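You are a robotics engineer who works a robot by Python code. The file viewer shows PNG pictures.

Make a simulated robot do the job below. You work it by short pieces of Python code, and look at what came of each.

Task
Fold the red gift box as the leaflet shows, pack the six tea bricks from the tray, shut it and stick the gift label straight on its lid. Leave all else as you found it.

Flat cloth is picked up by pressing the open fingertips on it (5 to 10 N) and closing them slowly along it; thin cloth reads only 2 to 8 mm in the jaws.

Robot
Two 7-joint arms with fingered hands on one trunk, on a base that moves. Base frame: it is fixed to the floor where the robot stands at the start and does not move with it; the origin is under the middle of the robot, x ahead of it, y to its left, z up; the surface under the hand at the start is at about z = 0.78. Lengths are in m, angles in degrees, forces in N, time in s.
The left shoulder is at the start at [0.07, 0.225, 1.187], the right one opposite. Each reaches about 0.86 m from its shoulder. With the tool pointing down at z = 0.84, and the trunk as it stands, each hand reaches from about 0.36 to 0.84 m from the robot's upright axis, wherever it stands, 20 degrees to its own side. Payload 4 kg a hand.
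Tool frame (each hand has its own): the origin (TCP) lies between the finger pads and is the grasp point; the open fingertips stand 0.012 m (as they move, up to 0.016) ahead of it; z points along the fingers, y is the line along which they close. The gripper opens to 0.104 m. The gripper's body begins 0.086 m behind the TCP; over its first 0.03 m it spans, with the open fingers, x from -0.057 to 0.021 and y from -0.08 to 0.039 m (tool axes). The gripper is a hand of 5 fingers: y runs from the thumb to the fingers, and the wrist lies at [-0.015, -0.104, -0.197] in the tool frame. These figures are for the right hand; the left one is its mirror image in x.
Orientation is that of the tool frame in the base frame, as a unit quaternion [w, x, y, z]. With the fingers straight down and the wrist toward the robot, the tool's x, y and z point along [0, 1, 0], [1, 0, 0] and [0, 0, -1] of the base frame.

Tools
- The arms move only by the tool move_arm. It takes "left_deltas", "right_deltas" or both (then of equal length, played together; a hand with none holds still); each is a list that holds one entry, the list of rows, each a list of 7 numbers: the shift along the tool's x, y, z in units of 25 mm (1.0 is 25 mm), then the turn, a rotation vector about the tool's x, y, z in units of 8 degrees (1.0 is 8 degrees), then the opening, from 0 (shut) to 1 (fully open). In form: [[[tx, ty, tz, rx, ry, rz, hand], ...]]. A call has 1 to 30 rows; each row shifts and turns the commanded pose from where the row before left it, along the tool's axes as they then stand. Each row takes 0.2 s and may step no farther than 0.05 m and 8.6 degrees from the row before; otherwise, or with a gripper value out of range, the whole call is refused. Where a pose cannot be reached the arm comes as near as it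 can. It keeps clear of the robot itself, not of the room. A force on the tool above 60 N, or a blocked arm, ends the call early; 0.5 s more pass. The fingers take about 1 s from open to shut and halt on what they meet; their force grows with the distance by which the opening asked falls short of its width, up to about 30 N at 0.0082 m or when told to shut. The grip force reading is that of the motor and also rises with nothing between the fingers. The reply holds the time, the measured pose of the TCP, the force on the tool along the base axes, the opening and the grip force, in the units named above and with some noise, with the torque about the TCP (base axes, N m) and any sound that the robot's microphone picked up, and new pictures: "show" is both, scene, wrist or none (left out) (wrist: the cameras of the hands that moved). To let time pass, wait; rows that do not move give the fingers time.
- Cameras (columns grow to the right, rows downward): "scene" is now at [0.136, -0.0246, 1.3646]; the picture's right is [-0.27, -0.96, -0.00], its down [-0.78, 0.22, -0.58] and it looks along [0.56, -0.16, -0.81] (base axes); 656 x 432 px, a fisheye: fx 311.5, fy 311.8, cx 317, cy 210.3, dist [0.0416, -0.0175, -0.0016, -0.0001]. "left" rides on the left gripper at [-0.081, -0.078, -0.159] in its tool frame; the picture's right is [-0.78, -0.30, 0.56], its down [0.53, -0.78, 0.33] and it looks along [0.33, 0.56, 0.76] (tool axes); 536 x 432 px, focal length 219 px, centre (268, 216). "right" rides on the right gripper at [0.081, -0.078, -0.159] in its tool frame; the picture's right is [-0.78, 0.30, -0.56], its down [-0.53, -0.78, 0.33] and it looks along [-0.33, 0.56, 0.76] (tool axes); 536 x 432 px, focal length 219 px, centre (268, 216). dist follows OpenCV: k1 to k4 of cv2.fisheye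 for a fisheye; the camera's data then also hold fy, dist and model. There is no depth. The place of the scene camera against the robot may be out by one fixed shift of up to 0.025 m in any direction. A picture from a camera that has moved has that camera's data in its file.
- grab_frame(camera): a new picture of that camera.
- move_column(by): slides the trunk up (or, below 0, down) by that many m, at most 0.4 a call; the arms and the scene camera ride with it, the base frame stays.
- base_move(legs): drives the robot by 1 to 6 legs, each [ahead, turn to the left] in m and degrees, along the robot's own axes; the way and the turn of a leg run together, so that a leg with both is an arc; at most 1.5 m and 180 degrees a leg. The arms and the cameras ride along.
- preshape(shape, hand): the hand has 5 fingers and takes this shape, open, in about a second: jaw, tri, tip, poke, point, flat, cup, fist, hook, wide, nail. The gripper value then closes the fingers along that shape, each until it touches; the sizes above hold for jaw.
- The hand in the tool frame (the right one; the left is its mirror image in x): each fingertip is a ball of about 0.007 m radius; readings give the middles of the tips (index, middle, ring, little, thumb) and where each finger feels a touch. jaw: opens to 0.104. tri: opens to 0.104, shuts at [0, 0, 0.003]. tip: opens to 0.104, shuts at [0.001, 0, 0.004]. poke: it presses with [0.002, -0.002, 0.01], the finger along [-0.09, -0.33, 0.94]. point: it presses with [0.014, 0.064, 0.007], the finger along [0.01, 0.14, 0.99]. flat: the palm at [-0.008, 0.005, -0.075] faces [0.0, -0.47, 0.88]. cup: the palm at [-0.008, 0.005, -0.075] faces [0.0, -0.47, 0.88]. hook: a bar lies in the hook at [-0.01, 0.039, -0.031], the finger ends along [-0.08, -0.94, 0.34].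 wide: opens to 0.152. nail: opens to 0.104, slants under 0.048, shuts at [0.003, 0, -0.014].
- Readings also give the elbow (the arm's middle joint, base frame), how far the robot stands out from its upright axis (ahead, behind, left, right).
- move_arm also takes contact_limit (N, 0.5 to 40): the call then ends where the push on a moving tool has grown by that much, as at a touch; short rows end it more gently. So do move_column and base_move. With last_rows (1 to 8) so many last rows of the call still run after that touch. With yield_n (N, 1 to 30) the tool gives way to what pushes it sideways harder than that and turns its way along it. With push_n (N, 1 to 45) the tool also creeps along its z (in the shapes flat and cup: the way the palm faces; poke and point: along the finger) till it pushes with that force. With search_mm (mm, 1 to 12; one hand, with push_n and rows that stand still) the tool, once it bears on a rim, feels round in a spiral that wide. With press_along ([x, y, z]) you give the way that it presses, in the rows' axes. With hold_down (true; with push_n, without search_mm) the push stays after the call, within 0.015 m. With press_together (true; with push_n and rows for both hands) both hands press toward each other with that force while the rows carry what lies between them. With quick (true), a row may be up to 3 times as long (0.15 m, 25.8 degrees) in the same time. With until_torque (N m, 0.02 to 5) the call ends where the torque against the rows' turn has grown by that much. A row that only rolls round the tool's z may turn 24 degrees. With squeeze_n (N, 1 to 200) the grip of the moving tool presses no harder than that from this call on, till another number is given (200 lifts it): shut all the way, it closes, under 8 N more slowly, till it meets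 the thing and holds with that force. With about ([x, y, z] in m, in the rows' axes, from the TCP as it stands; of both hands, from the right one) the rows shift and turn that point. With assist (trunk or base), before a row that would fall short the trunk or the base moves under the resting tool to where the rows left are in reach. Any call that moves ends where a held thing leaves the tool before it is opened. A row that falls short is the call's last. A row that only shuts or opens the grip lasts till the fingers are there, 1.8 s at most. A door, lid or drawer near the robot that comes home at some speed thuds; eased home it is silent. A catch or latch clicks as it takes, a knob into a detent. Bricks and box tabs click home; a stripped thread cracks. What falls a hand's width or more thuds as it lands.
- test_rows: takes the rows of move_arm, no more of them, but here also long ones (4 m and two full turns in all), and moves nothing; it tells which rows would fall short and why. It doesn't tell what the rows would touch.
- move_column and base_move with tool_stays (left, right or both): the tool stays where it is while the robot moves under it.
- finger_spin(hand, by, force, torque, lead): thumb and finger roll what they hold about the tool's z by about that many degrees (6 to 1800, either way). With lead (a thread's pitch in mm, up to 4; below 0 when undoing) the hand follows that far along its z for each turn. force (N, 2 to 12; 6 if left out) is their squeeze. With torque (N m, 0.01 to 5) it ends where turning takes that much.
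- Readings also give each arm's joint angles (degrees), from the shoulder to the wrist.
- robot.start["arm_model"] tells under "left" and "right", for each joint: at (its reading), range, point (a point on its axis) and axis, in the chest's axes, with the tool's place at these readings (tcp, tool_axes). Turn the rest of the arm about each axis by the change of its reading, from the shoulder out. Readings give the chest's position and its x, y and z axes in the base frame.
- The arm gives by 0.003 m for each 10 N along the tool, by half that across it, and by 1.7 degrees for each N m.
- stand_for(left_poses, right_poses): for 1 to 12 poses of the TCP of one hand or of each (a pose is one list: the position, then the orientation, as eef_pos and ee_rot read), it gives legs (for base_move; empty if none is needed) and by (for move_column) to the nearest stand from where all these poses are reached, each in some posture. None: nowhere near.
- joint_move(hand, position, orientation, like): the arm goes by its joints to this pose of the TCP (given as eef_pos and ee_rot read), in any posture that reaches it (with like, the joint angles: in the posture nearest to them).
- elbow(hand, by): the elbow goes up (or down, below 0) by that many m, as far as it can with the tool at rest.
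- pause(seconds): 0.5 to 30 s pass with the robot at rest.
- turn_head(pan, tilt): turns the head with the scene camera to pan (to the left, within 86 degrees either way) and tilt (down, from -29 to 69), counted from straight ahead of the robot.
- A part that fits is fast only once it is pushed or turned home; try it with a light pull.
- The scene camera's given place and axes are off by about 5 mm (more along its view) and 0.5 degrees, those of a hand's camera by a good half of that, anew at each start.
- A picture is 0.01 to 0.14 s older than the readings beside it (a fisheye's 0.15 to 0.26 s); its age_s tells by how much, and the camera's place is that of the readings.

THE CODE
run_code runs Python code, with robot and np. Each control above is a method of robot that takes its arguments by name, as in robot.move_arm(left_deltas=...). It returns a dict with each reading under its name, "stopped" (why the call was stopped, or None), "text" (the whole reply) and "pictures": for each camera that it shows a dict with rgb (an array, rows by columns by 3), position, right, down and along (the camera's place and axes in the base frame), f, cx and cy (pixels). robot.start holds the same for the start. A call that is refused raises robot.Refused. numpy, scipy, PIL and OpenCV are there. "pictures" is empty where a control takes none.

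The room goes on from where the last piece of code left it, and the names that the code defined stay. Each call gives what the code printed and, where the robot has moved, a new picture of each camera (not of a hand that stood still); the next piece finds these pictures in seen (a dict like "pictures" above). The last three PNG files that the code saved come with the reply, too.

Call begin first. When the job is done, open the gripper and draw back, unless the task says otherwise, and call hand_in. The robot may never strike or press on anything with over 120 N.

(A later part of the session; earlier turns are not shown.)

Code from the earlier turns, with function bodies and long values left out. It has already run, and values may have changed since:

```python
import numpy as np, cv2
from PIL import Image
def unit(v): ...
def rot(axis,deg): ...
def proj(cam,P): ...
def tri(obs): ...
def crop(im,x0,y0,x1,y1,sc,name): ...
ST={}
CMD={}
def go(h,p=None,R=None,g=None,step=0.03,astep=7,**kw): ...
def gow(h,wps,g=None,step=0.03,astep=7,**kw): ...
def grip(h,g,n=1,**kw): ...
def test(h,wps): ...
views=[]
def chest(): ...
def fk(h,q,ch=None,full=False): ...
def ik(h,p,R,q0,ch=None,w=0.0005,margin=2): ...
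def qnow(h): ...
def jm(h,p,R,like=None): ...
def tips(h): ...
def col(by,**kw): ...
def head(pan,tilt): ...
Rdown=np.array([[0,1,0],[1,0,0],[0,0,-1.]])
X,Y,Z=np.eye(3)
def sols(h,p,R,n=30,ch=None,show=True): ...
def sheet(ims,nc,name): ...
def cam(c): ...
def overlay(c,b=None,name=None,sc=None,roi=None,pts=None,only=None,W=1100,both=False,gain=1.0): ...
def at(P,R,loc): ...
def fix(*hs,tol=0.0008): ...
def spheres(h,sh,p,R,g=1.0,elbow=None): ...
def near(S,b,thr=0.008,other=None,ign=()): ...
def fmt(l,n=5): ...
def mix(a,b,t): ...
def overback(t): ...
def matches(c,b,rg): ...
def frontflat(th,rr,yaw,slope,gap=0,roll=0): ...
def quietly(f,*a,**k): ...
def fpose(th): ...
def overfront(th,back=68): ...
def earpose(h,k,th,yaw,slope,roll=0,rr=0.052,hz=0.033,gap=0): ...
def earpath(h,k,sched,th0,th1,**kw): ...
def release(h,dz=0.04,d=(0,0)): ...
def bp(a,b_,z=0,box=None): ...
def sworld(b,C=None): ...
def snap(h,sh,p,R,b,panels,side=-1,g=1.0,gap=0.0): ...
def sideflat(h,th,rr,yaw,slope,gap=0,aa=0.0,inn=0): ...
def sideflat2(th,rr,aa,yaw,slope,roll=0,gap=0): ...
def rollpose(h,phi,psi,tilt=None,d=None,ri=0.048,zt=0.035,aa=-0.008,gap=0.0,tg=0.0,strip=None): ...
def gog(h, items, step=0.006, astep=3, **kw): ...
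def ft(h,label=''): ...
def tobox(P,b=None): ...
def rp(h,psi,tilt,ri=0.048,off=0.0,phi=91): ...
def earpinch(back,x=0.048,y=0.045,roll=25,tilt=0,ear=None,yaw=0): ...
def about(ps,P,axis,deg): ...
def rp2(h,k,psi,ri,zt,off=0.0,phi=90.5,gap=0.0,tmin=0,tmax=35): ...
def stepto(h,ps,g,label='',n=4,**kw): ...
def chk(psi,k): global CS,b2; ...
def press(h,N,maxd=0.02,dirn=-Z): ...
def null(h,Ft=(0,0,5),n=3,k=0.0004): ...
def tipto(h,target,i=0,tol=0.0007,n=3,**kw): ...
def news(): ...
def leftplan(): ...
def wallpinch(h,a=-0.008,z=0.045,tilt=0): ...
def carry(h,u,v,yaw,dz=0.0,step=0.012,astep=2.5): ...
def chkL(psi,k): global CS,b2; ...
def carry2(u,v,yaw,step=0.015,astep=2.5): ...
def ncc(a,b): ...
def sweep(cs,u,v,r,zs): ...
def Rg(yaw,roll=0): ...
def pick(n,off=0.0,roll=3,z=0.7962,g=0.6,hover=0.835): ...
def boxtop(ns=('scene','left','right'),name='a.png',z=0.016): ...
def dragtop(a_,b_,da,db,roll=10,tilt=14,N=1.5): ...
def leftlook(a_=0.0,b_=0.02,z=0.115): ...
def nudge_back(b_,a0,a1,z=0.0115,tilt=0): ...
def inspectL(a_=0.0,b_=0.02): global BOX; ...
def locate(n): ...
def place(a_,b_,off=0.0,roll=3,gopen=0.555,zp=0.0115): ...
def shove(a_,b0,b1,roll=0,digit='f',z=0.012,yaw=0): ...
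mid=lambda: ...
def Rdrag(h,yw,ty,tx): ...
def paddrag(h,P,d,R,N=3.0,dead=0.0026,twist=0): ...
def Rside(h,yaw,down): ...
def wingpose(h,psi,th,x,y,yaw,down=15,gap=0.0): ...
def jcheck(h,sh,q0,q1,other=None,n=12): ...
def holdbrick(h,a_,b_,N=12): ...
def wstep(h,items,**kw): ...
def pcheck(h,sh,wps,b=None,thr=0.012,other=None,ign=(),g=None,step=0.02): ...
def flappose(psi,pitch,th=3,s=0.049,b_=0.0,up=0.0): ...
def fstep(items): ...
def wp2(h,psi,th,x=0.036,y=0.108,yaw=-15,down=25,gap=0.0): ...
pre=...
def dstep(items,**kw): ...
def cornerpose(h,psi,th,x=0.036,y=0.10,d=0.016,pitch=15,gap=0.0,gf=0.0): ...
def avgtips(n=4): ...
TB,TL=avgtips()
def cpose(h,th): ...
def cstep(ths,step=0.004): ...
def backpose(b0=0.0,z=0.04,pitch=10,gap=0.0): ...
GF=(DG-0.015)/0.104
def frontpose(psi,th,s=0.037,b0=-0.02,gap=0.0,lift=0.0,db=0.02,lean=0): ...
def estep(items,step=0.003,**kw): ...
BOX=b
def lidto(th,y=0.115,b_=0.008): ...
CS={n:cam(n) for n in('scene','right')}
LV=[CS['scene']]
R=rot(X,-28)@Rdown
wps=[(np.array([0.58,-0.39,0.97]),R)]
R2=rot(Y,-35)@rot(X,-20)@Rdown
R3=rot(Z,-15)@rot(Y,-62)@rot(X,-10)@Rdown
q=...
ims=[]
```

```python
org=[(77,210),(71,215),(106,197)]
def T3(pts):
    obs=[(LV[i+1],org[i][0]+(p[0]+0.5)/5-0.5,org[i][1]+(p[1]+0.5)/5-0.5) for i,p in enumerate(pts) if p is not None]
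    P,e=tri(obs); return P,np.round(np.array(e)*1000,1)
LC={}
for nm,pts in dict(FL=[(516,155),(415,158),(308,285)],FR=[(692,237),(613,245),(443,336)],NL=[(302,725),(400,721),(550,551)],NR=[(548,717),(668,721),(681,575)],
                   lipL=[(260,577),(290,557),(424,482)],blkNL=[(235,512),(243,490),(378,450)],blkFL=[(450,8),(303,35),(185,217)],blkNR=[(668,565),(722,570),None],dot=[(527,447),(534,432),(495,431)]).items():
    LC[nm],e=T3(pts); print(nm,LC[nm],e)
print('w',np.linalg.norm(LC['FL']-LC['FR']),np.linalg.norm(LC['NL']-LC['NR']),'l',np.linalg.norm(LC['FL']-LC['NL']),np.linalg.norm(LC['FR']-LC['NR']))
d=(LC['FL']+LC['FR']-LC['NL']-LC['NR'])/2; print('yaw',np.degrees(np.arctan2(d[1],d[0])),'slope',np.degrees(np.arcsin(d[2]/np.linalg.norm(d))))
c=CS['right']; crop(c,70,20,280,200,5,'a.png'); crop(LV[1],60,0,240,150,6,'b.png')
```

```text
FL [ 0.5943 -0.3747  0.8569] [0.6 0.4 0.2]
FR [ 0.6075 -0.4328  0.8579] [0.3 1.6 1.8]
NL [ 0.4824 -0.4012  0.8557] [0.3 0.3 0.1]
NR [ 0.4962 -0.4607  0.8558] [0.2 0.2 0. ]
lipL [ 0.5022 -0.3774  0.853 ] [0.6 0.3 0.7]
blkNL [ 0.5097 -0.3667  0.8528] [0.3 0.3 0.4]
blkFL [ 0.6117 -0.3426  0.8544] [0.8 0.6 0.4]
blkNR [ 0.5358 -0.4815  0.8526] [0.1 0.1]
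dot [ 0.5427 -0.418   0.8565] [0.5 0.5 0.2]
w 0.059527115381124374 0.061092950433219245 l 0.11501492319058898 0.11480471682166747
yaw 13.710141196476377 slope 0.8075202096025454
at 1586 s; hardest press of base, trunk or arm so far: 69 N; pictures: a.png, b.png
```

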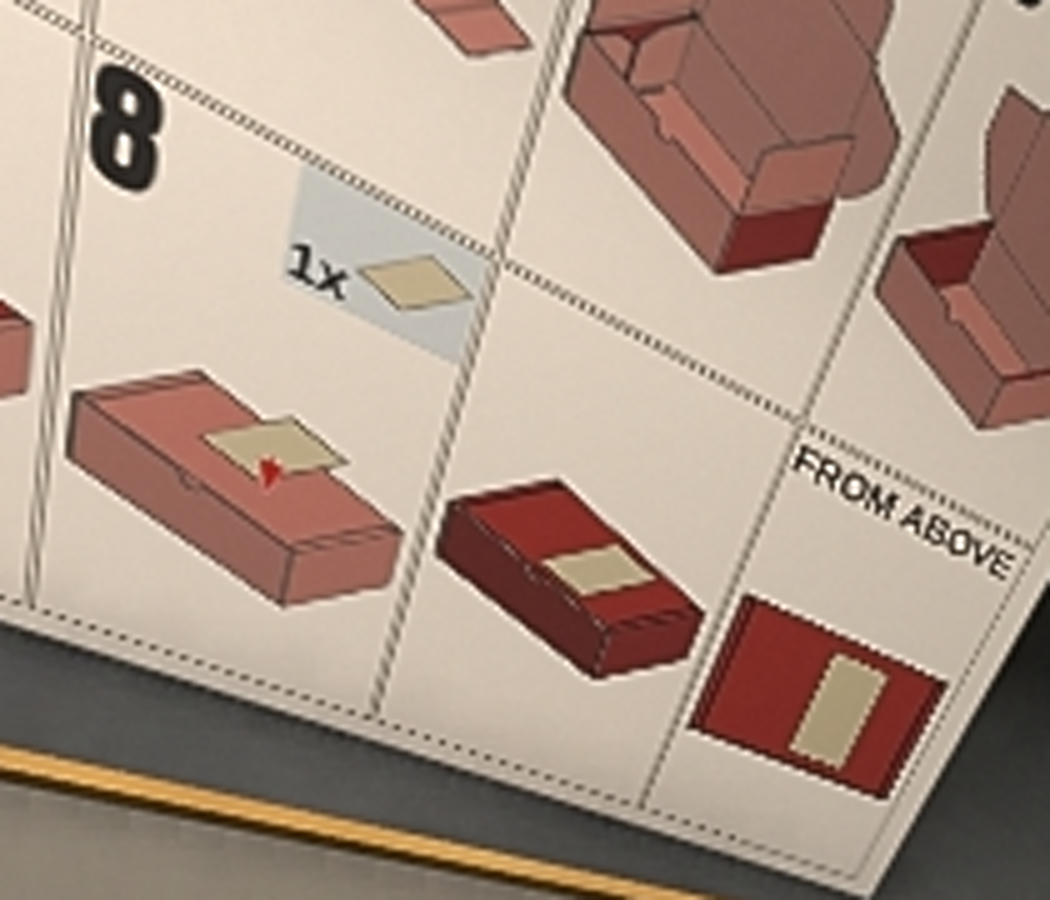

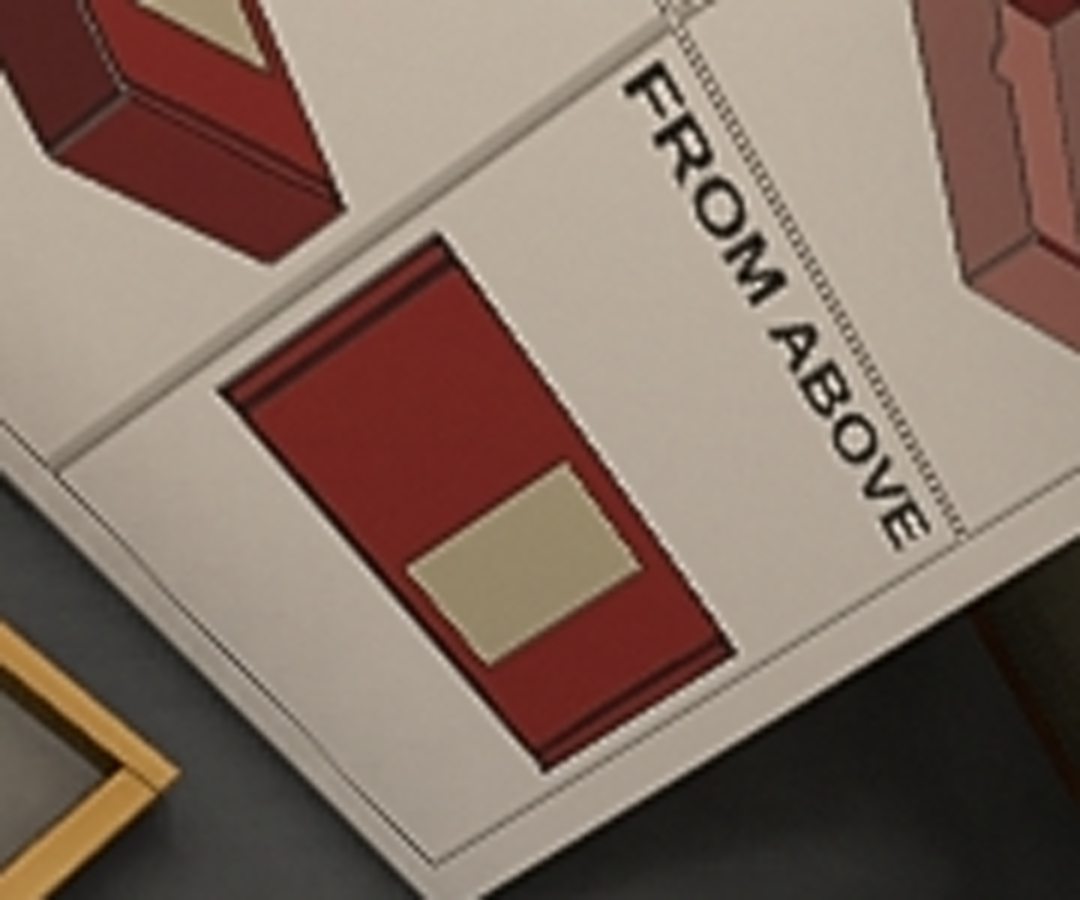

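```python
src=np.float32([(438,232),(737,652),(543,773),(217,390)]); dst=np.float32([(0.1105,0.0725),(-0.1105,0.0725),(-0.1105,-0.0725),(0.1105,-0.0725)])
Hm=cv2.getPerspectiveTransform(src,dst); L_=cv2.perspectiveTransform(np.float32([[(566,460),(643,568),(488,668),(405,568)]]),Hm)[0]; print(L_,L_.mean(0))
LD=unit(d*[1,1,0]); LN=(LC['NL']+LC['NR'])/2; LN[2]=0.8558
def Rlab(yaw,pitch,roll=0): return rot(Z,yaw)@rot(Y,pitch)@rot(X,roll)@rot(Y,-90)@Rdown
Rk=rot(Z,13.7)@rot(Y,14)@rot(Z,-21)@rot(Y,-90)@Rdown
pk=at(LN+LD*0.011,Rk,[0,0,0.0035]); print(pk[0],Rk)
cp,cR=chest()
for dz in(0,-0.1,-0.2):
    s_=sols('right',*pk,n=25,ch=(cp+[0,0,dz],cR),show=False); print(dz,[(round(m),np.round(q).astype(int).tolist(),np.round(el,2).tolist()) for m,q,el in s_[:3]])
S=spheres('right','tri',*pk,0.3); print(fmt(near(S,BOX,0.08)),(S[0][:,1]-S[1]).min())
```

```text
[[ 0.0086  0.0567]
 [-0.0509  0.056 ]
 [-0.0509 -0.056 ]
 [ 0.0084 -0.0558]] [-0.0212  0.0002]
[ 0.4966 -0.4279  0.8566] [[ 0.1167  0.235   0.965 ]
 [ 0.9894  0.0573 -0.1336]
 [-0.0867  0.9703 -0.2259]]
0 [(43, [9, 23, 47, 45, -41, 66, 46], [0.12, -0.19, 0.93]), (43, [2, 31, 27, 45, -13, 62, 36], [0.09, -0.22, 0.95]), (43, [9, 23, 48, 45, -41, 67, 46], [0.12, -0.19, 0.93])]
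-0.1 [(56, [-10, 36, 27, 72, -3, 43, 39], [0.03, -0.25, 0.86]), (55, [-11, 36, 27, 72, -2, 43, 38], [0.03, -0.25, 0.86]), (55, [-11, 37, 25, 72, 1, 43, 36], [0.03, -0.25, 0.87])]
-0.2 [(53, [-13, 38, 36, 88, -16, 29, 56], [0.02, -0.26, 0.77]), (50, [-16, 41, 34, 88, -4, 28, 47], [0.01, -0.27, 0.79]), (46, [42, 93, -87, 88, 93, 69, -4], [0.06, -0.38, 1.02])]
table/wrist:36 table/thumb1:38 table/thumb2:39 table/thumb3:39 table/cam:43 -0.4706542557978914
at 1586 s; hardest press of base, trunk or arm so far: 69 N; pictures: none, as the robot has not moved
```

```python
Hi=cv2.getPerspectiveTransform((src+0.5)/6-0.5+np.float32([60,0]),np.float32([(100,100),(984,100),(984,696),(100,696)]))
Image.fromarray(cv2.warpPerspective(LV[1]['rgb'],Hi,(1084,796),flags=cv2.INTER_CUBIC)).save('a.png')
w=(np.array([0.48,-0.17,1.02]),rot(Y,-60)@Rdown)
pcheck('right','tri',[w],thr=0.05); gow('right',[w],quiet=True); go('left',CMD['left'][0]+[0,0,0.10],quiet=True)
q0=qnow('right'); tgt=(np.array([0.50,-0.17,1.03]),rot(Z,5)@Rk)
for m,q,el in sols('right',*tgt,n=40,show=False)[:12:2]: print(round(m),np.round(q),np.round(el,2))
print(q0,ST['right_elbow'])
```

```text
right ik 0mm margin 14 [  9  88 -53 130 -63 -61 131] 
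26 [  7.  76. -51. 118. -83. -68. 133.] [ 0.08 -0.36  1.13]
26 [  5.  76. -48. 118. -83. -67. 132.] [ 0.08 -0.36  1.13]
26 [  57.   78. -107.  118.  -77.  -79.  135.] [ 0.13 -0.36  1.17]
26 [ -22.   47.   -2.  118. -103.  -34.  135.] [-0.01 -0.28  1.01]
26 [ 46.  79. -95. 118. 102.  77. -46.] [ 0.12 -0.36  1.17]
26 [  51.   79. -100.  118.  102.   78.  -46.] [ 0.12 -0.36  1.17]
[  8.2  87.9 -52.9 128.7 -64.3 -60.8 132.9] [ 0.0756 -0.3738  1.1983]
at 1589 s; hardest press of base, trunk or arm so far: 69 N; pictures: scene, right, left, a.png
```

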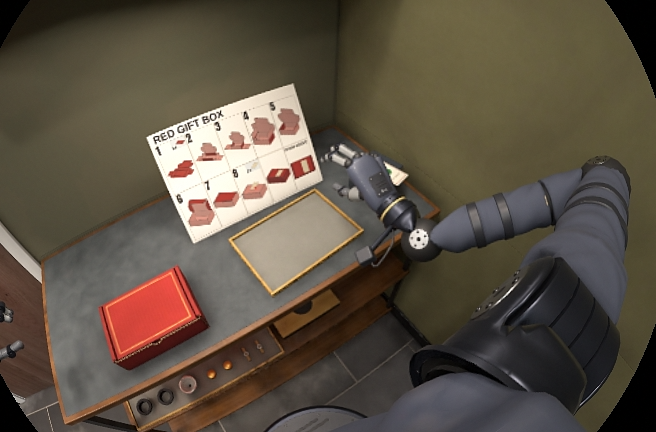

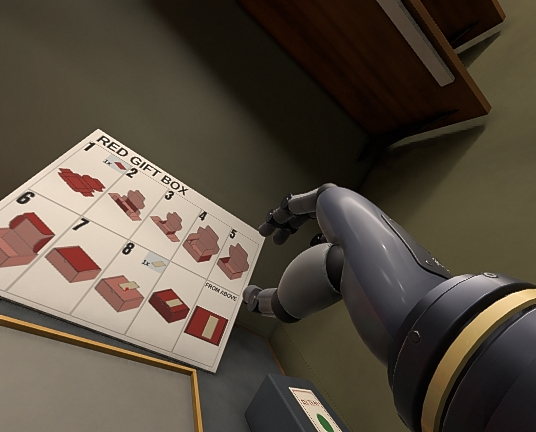

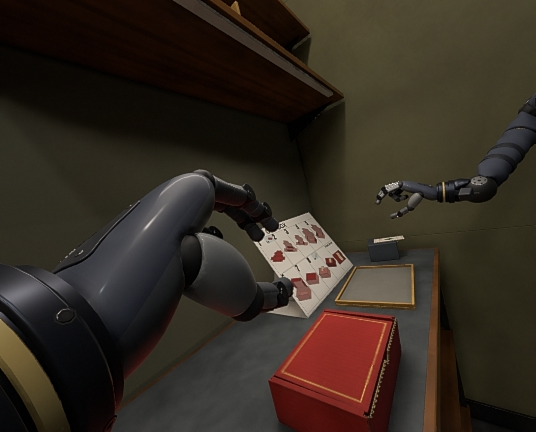

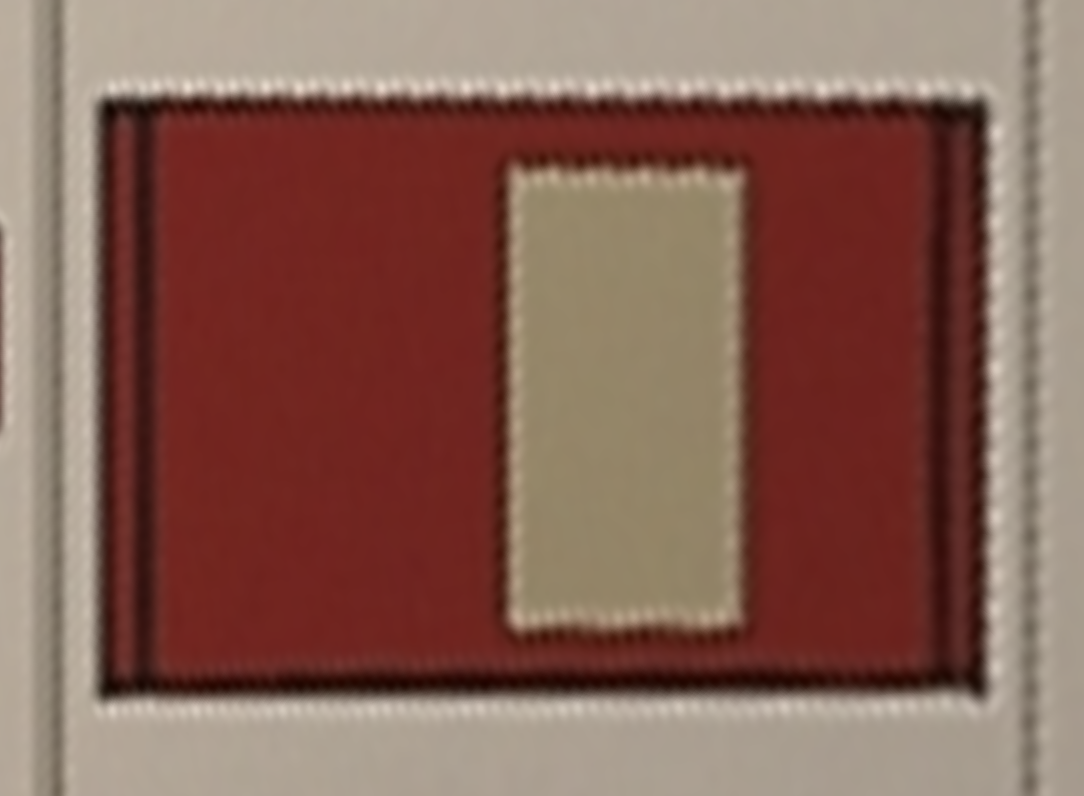

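```python
go('right',CMD['right'][0]+[0,0,0.05],quiet=True)
col(-0.10)
q0=qnow('right'); tgt=(np.array([0.42,-0.32,0.95]),Rk)
for qs in([-20,36,27,100,0,43,39],[-20,40,10,100,50,30,-10]):
    q1,e,a=ik('right',*tgt,qs); print(np.round(q1),e)
    for t in np.linspace(0,1,9):
        q=q0+(q1-q0)*t; p,R,pts=fk('right',q,None,True); S=spheres('right','tri',p,R,GF,pts[3])
        print('  %.2f'%t,p,'el',pts[3],'minv %.3f'%(S[0][:,1]-S[1]).min(),fmt(near(S,BOX,0.08),2))
```

```text
t=1592.0 | L p=[0.4552 0.483  0.97  ] F=[ 0.6 -0.2  0.2] op=0.0400 err=[0. 0. 0.] 0.0deg | R p=[ 0.4804 -0.1714  0.9705] F=[ 0.   0.  -0.7] op=0.0457 err=[0. 0. 0.] 0.0deg
[-33.  26.  38. 114.  -0.  22.  38.] 0.00020157780571020852
  0.00 [ 0.4791 -0.1721  0.9716] el [ 0.0673 -0.3747  1.1403] minv -0.435 
  0.12 [ 0.5022 -0.1387  0.9477] el [ 0.0797 -0.3733  1.0934] minv -0.433 
  0.25 [ 0.5183 -0.1128  0.9345] el [ 0.0816 -0.3652  1.0458] minv -0.425 
  0.38 [ 0.5287 -0.0998  0.9309] el [ 0.073  -0.3509  1.    ] minv -0.411 
  0.50 [ 0.5335 -0.1046  0.9342] el [ 0.0547 -0.3308  0.9583] minv -0.391 
  0.62 [ 0.5306 -0.1305  0.9407] el [ 0.0278 -0.3052  0.923 ] minv -0.365 
  0.75 [ 0.5154 -0.1781  0.9465] el [-0.0057 -0.2746  0.8957] minv -0.335 
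  0.88 [ 0.4809 -0.2439  0.9493] el [-0.044  -0.2394  0.878 ] minv -0.318 
  1.00 [ 0.42 -0.32  0.95] el [-0.0844 -0.2     0.8706] minv -0.363 
[-45.  41.  32. 114.  48.  30.  -3.] 0.00029934894946275056
  0.00 [ 0.4791 -0.1721  0.9716] el [ 0.0673 -0.3747  1.1403] minv -0.435 
  0.12 [ 0.4917 -0.1528  0.916 ] el [ 0.0773 -0.3741  1.1032] minv -0.434 
  0.25 [ 0.4927 -0.1277  0.8745] el [ 0.0769 -0.3696  1.0652] minv -0.430 table/thumb3:65 table/thumb2:73
  0.38 [ 0.4886 -0.1036  0.8522] el [ 0.0663 -0.3612  1.0288] minv -0.421 table/thumb3:44 table/thumb2:53
  0.50 [ 0.4851 -0.0905  0.8503] el [ 0.0462 -0.3493  0.9962] minv -0.409 table/thumb3:42 table/thumb2:50
  0.62 [ 0.4841 -0.0996  0.8657] el [ 0.0177 -0.3338  0.9695] minv -0.394 table/thumb3:54 table/thumb2:60
  0.75 [ 0.4814 -0.1403  0.8917] el [-0.0177 -0.3151  0.9506] minv -0.375 table/thumb3:77 table/thumb2:79
  0.88 [ 0.4654 -0.216   0.9211] el [-0.0577 -0.2932  0.9408] minv -0.353 
  1.00 [ 0.42 -0.32  0.95] el [-0.1002 -0.2683  0.9411] minv -0.363
at 1592 s; hardest press of base, trunk or arm so far: 69 N; pictures: scene, right, left
```

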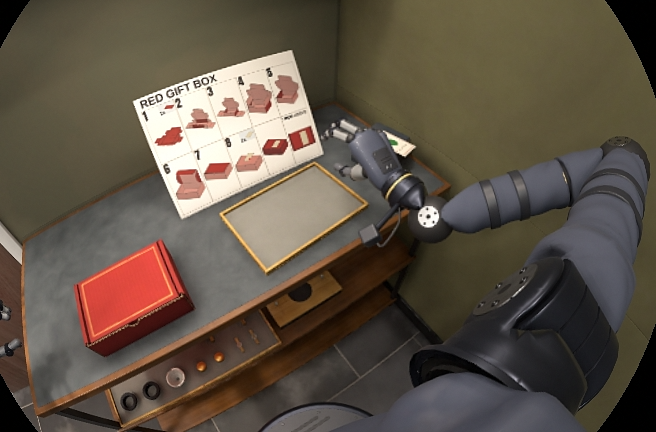

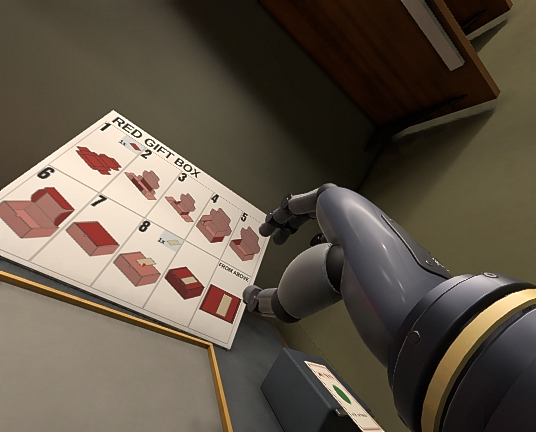

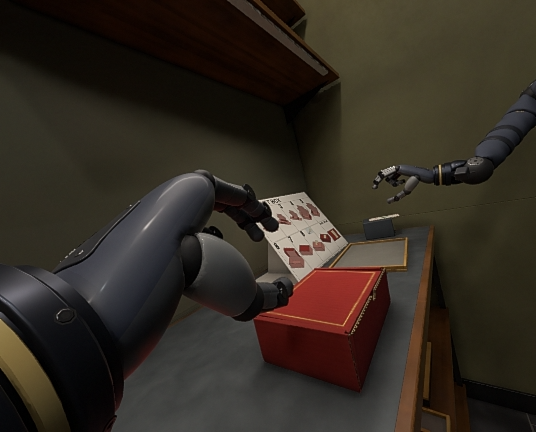

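```python
q1,e,a=ik('right',*tgt,[-20,36,27,100,0,43,39]); jm('right',*tgt,like=q1); print(qnow('right'),ST['right_elbow'])
grip('right',0.0,n=1,squeeze_n=10,quiet=True); TB,TL=avgtips(3); print(TL['right'][[0,1,4]]); CL=TL['right'].copy()
grip('right',0.22,n=1,quiet=True); TB,TL=avgtips(2); print(TL['right'][[0,1,4]])
midl=(CL[0]+CL[1])/4+CL[4]/2; print(midl)
pk=at(LN+LD*0.011,Rk,midl); pre=(pk[0]-LD*0.045,Rk)
wps=[(pre[0]+[-0.01,0.02,0.04],Rk),pre]
if pcheck('right','tri',wps,thr=0.03,ign=()):
    test('right',wps+[pk]); gow('right',wps,step=0.02,quiet=True); fix('right'); grip('right',0.22,n=2); print(qnow('right'),ST['right_elbow'])
c=cam('right'); LV.append(c)
pts=np.array([LC[k] for k in('FL','FR','NL','NR','lipL')]+list(tips('right')[[0,1,4]]))
overlay(c,name='a.png',roi=(130,150,360,380),only=[],pts=pts,gain=1.2)
```

```text
Traceback (most recent call last):
  File "code218", line 1, in <module>
    q1,e,a=ik('right',*tgt,[-20,36,27,100,0,43,39]); jm('right',*tgt,like=q1); print(qnow('right'),ST['right_elbow'])
                                                     ~~^^^^^^^^^^^^^^^^^^^^^^
Refused: it found no way there; nothing moved
at 1592 s; hardest press of base, trunk or arm so far: 69 N; pictures: scene
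```

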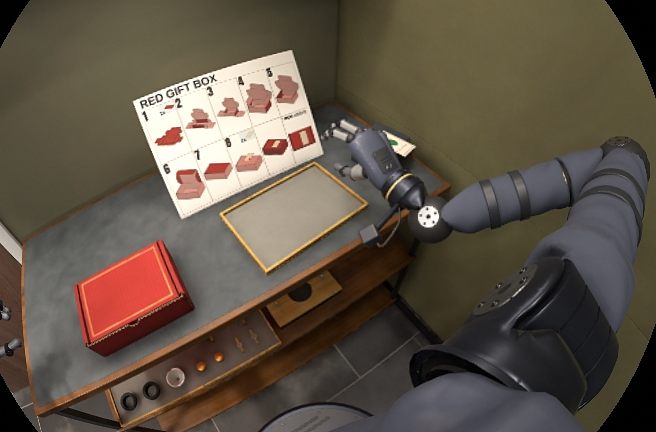

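```python
q0=qnow('right')
for t in(0.35,0.7,1.0):
    q=q0+(q1-q0)*t; p,R=fk('right',q)
    if t==1.0: p,R=tgt
    try: jm('right',p,R,like=q); print(t,np.round(q),qnow('right'),ST['right_elbow'])
    except robot.Refused as e: print(t,'refused',e); break
```

```text
t=1593.7 | R p=[ 0.5267 -0.1016  0.9316] F=[-0.3 -1.1  0. ] op=0.0457 err=[-0.3 -0.5  0.7] 0.2deg
0.35 [ -1.  71. -22. 128. -37. -31.  99.] [ -3.5  69.7 -19.1 127.8 -36.1 -30.1  96.8] [ 0.0723 -0.3521  1.004 ]
t=1595.3 | R p=[ 0.5228 -0.1561  0.9452] F=[ 1.4 -0.1  0.5] op=0.0457 err=[-0.7  0.6  0.4] 0.2deg
0.7 [-18.  47.  10. 120. -17.  -3.  66.] [-22.3  68.5  -0.3 120.6 -78.1 -23.8 139.6] [ 0.0354 -0.3531  1.005 ]
t=1598.9 | R p=[ 0.4203 -0.3204  0.9494] F=[-0.3 -1.  -0.7] op=0.0457 err=[ 0.3 -0.4 -0.6] 0.3deg
1.0 [-33.  26.  38. 114.  -0.  22.  38.] [-47.4  42.9  31.6 114.4  52.9  32.3  -6.6] [-0.1003 -0.2763  0.9513]
at 1599 s; hardest press of base, trunk or arm so far: 69 N; pictures: scene, right
```

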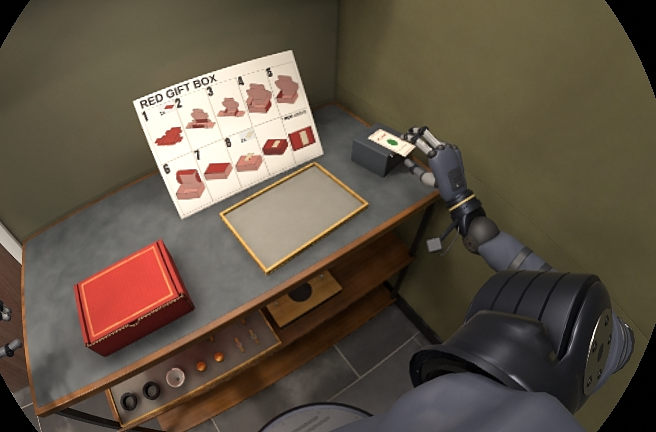

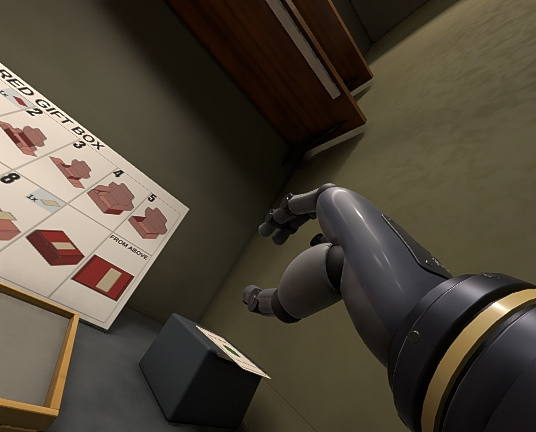

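```python
grip('right',0.0,n=1,squeeze_n=10,quiet=True); TB,TL=avgtips(3); print(TL['right'][[0,1,4]]); CL=TL['right'].copy()
grip('right',0.22,n=1,quiet=True); TB,TL=avgtips(2); print(TL['right'][[0,1,4]])
midl=(CL[0]+CL[1])/4+CL[4]/2; print(midl)
pk=at(LN+LD*0.011,Rk,midl); pre=(pk[0]-LD*0.045,Rk)
wps=[(pre[0]+[-0.01,0.02,0.04],Rk),pre]
if pcheck('right','tri',wps,thr=0.03,ign=()):
    test('right',wps+[pk]); gow('right',wps,step=0.02,quiet=True); fix('right'); grip('right',0.22,n=2); print(qnow('right'),ST['right_elbow'])
c=cam('right'); LV.append(c)
pts=np.array([LC[k] for k in('FL','FR','NL','NR','lipL')]+list(tips('right')[[0,1,4]]))
overlay(c,name='a.png',roi=(130,150,360,380),only=[],pts=pts,gain=1.2)
```

```text
[[ 0.007   0.0021  0.0041]
 [-0.009   0.0016  0.0049]
 [ 0.0002 -0.0036  0.002 ]]
[[ 0.0096  0.0176  0.0042]
 [-0.009   0.0171  0.0044]
 [ 0.     -0.0185  0.0028]]
[-0.0004 -0.0009  0.0033]
right ik 0mm margin 19 [-29  55  11  75  45  54  13] 
every row is in reach
right fingertips at the last pose, as now bent (base frame): [[0.386, -0.532, 0.873], [0.379, -0.548, 0.875], [0.314, -0.541, 0.865], [0.304, -0.549, 0.867], [0.372, -0.539, 0.838]]
t=1607.5 | R p=[ 0.4527 -0.4381  0.8581] F=[-1.  -0.3  0.7] op=0.0225 err=[-0.6  0.1  0.8] 0.1deg
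[-28.8  55.6  10.4  74.8  45.4  53.7  12.6] [-0.0102 -0.32    0.9515]
roi (130, 150, 360, 380) sc 4.783
at 1608 s; hardest press of base, trunk or arm so far: 69 N; pictures: scene, right, a.png
```

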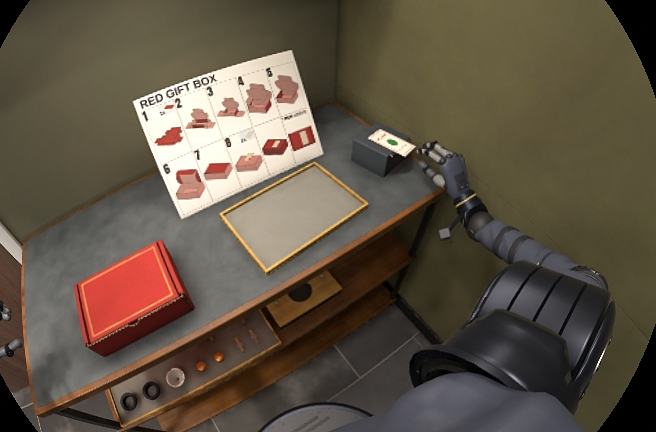

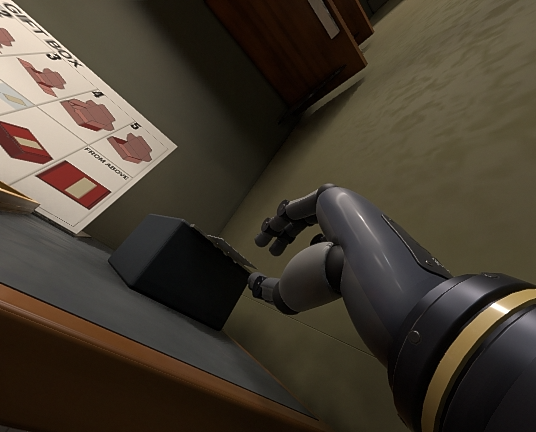

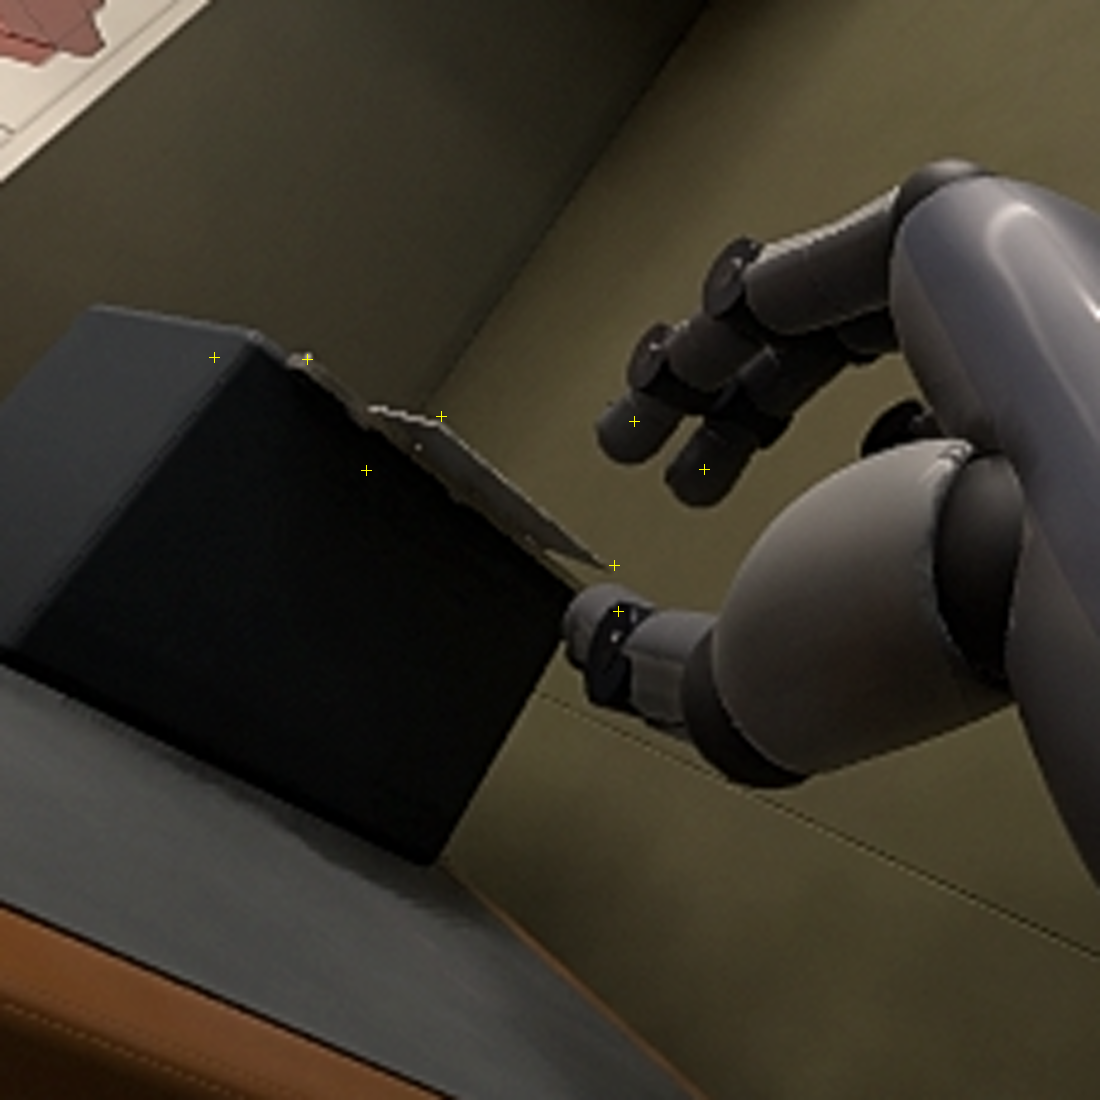

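```python
go('right',*pk,step=0.008,quiet=True); fix('right'); grip('right',0.22,n=2); print(tips('right')[[0,1,4]])
c=cam('right'); overlay(c,name='a.png',roi=(130,150,360,380),only=[],pts=np.array([LC[k] for k in('NL','NR','lipL')]),gain=1.4)
grip('right',0.12,n=1,quiet=True); grip('right',0.0,n=2,squeeze_n=10); print(tips('right')[[0,1,4]],ST['right_grip_force'])
c=cam('right'); overlay(c,name='b.png',roi=(130,150,360,380),only=[],pts=np.array([LC[k] for k in('NL','NR','lipL')]),gain=1.4)
s=cam('scene'); crop(s,340,100,480,220,7,'c.png')
```

```text
t=1609.6 | R p=[ 0.4968 -0.4278  0.8574] F=[ 0.4 -0.5  0.4] op=0.0225 err=[-0.2 -0.3  0.1] 0.1deg
t=1610.1 | R p=[ 0.4984 -0.4272  0.8577] F=[-0.2  0.6  0.6] op=0.0225 err=[1.4 0.3 0.4] 0.1deg
[[ 0.5077 -0.4173  0.873 ]
 [ 0.5056 -0.4357  0.8741]
 [ 0.4968 -0.4286  0.8391]]
roi (130, 150, 360, 380) sc 4.783
t=1612.4 | R p=[ 0.4986 -0.4271  0.858 ] F=[ 0.5 -0.3 -0.3] op=0.0015 err=[1.5 0.4 0.7] 0.1deg
   > right_touch: [[0.0087, -0.0004, 0.0049], [-0.0095, -0.0016, 0.0042], -, -, [-0.0003, -0.0029, 0.001]]
[[ 0.5045 -0.4181  0.8601]
 [ 0.501  -0.4373  0.8613]
 [ 0.4985 -0.4275  0.8493]] 10.2
roi (130, 150, 360, 380) sc 4.783
at 1612 s; hardest press of base, trunk or arm so far: 69 N; pictures: scene, right, a.png, b.png, c.png
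```

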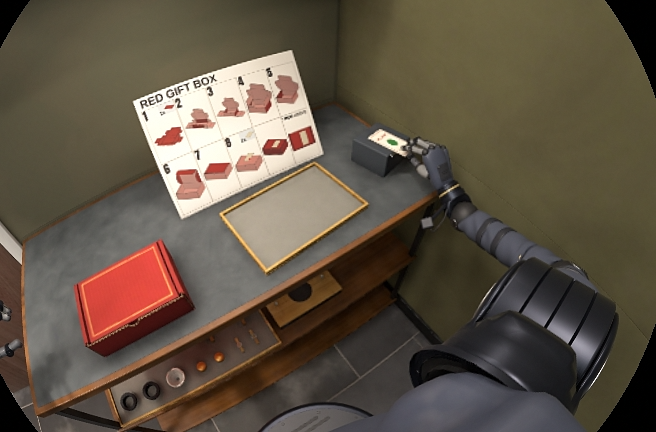

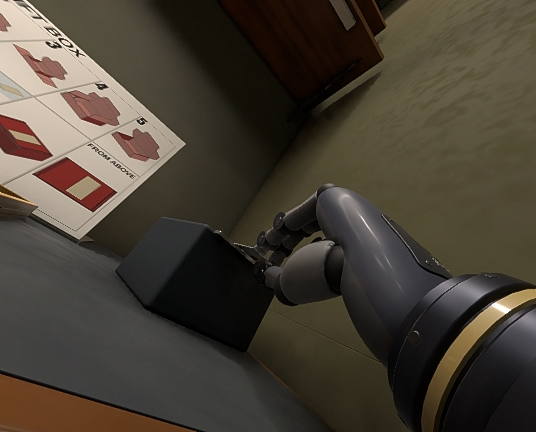

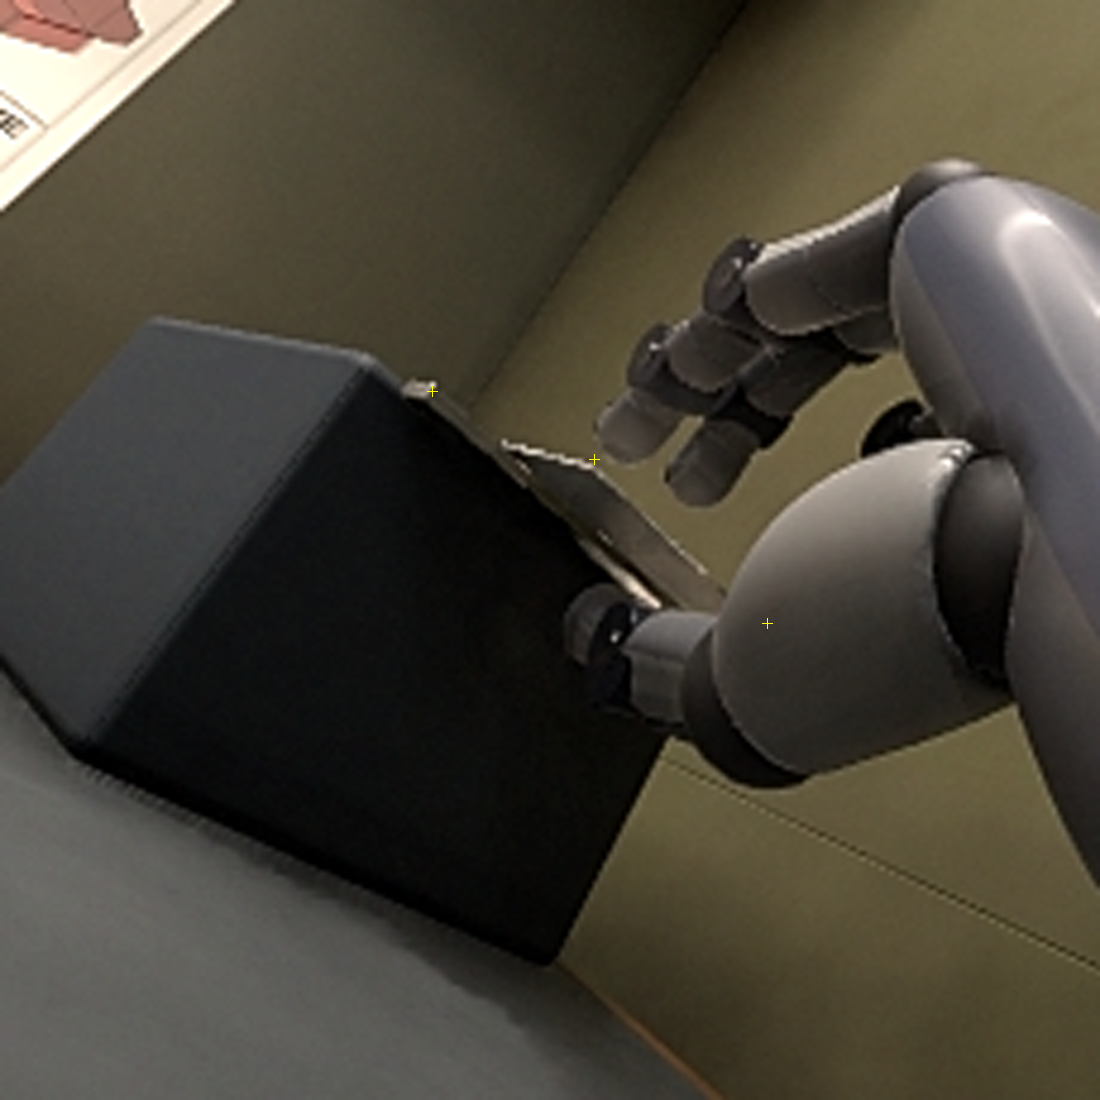

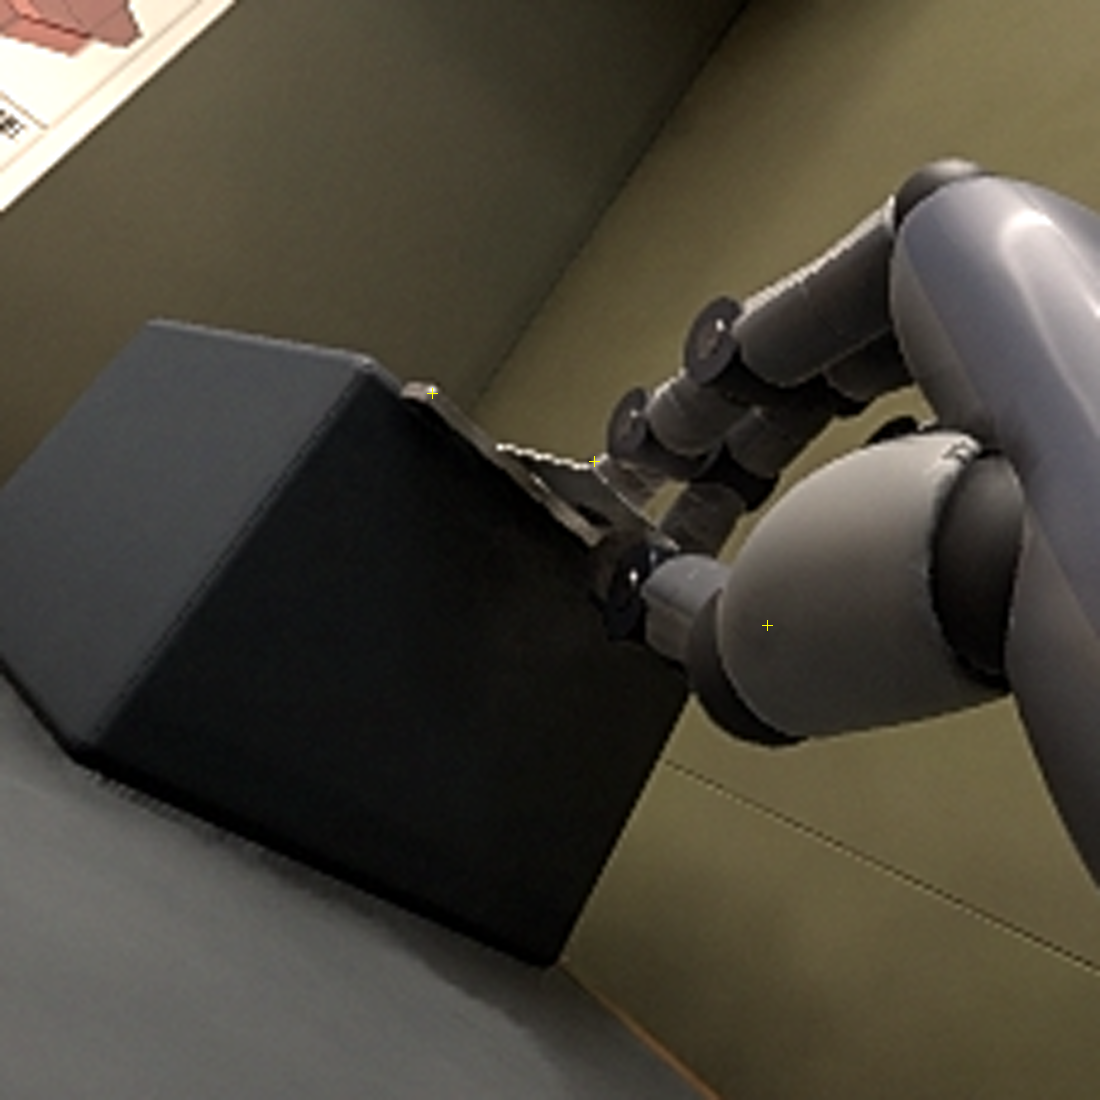

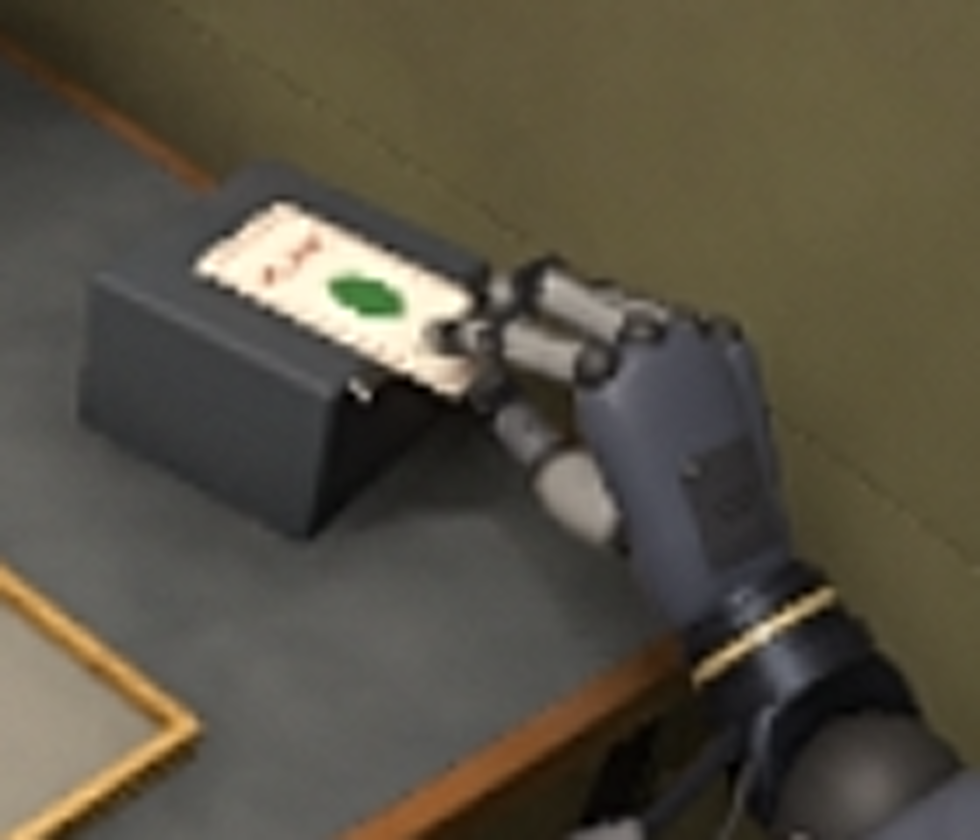

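```python
ims=[]
for dl,dz in((0.002,0.005),(0.004,0.006),(0.004,0.008)):
    go('right',CMD['right'][0]-LD*dl+[0,0,dz],step=0.003,quiet=True); grip('right',0,n=2,quiet=True)
    print(np.round(ST['right_force'],1),ST['right_opening'],ST['right_touch']); news()
    c=cam('right'); ims.append(cv2.resize(np.clip(c['rgb'][190:330,130:320]*1.5,0,255).astype(np.uint8),None,fx=3,fy=3,interpolation=cv2.INTER_CUBIC))
    s=cam('scene'); ims.append(cv2.resize(s['rgb'][110:180,345:440],None,fx=6,fy=6,interpolation=cv2.INTER_CUBIC))
    if np.linalg.norm(ST['right_force'])>5: break
sheet(ims,2,'a.png')
```

```text
[-1.1 -0.3  0.3] 0.0013 [[0.0095, -0.0006, 0.0055], [-0.0095, -0.0018, 0.0045], None, None, [-0.0004, -0.004, 0.0006]]
[-0.2 -0.8  0.4] 0.0013 [[0.0093, -0.0004, 0.0039], [-0.0095, -0.0021, 0.0031], None, None, [-0.0007, -0.003, 0.0003]]
[ 0.2 -0.6 -0.6] 0.0014 [[0.0076, -0.0012, 0.0041], [-0.0092, -0.0018, 0.0039], None, None, [-0.0002, -0.0025, 0.0022]]
at 1617 s; hardest press of base, trunk or arm so far: 69 N; pictures: scene, right, a.png
```

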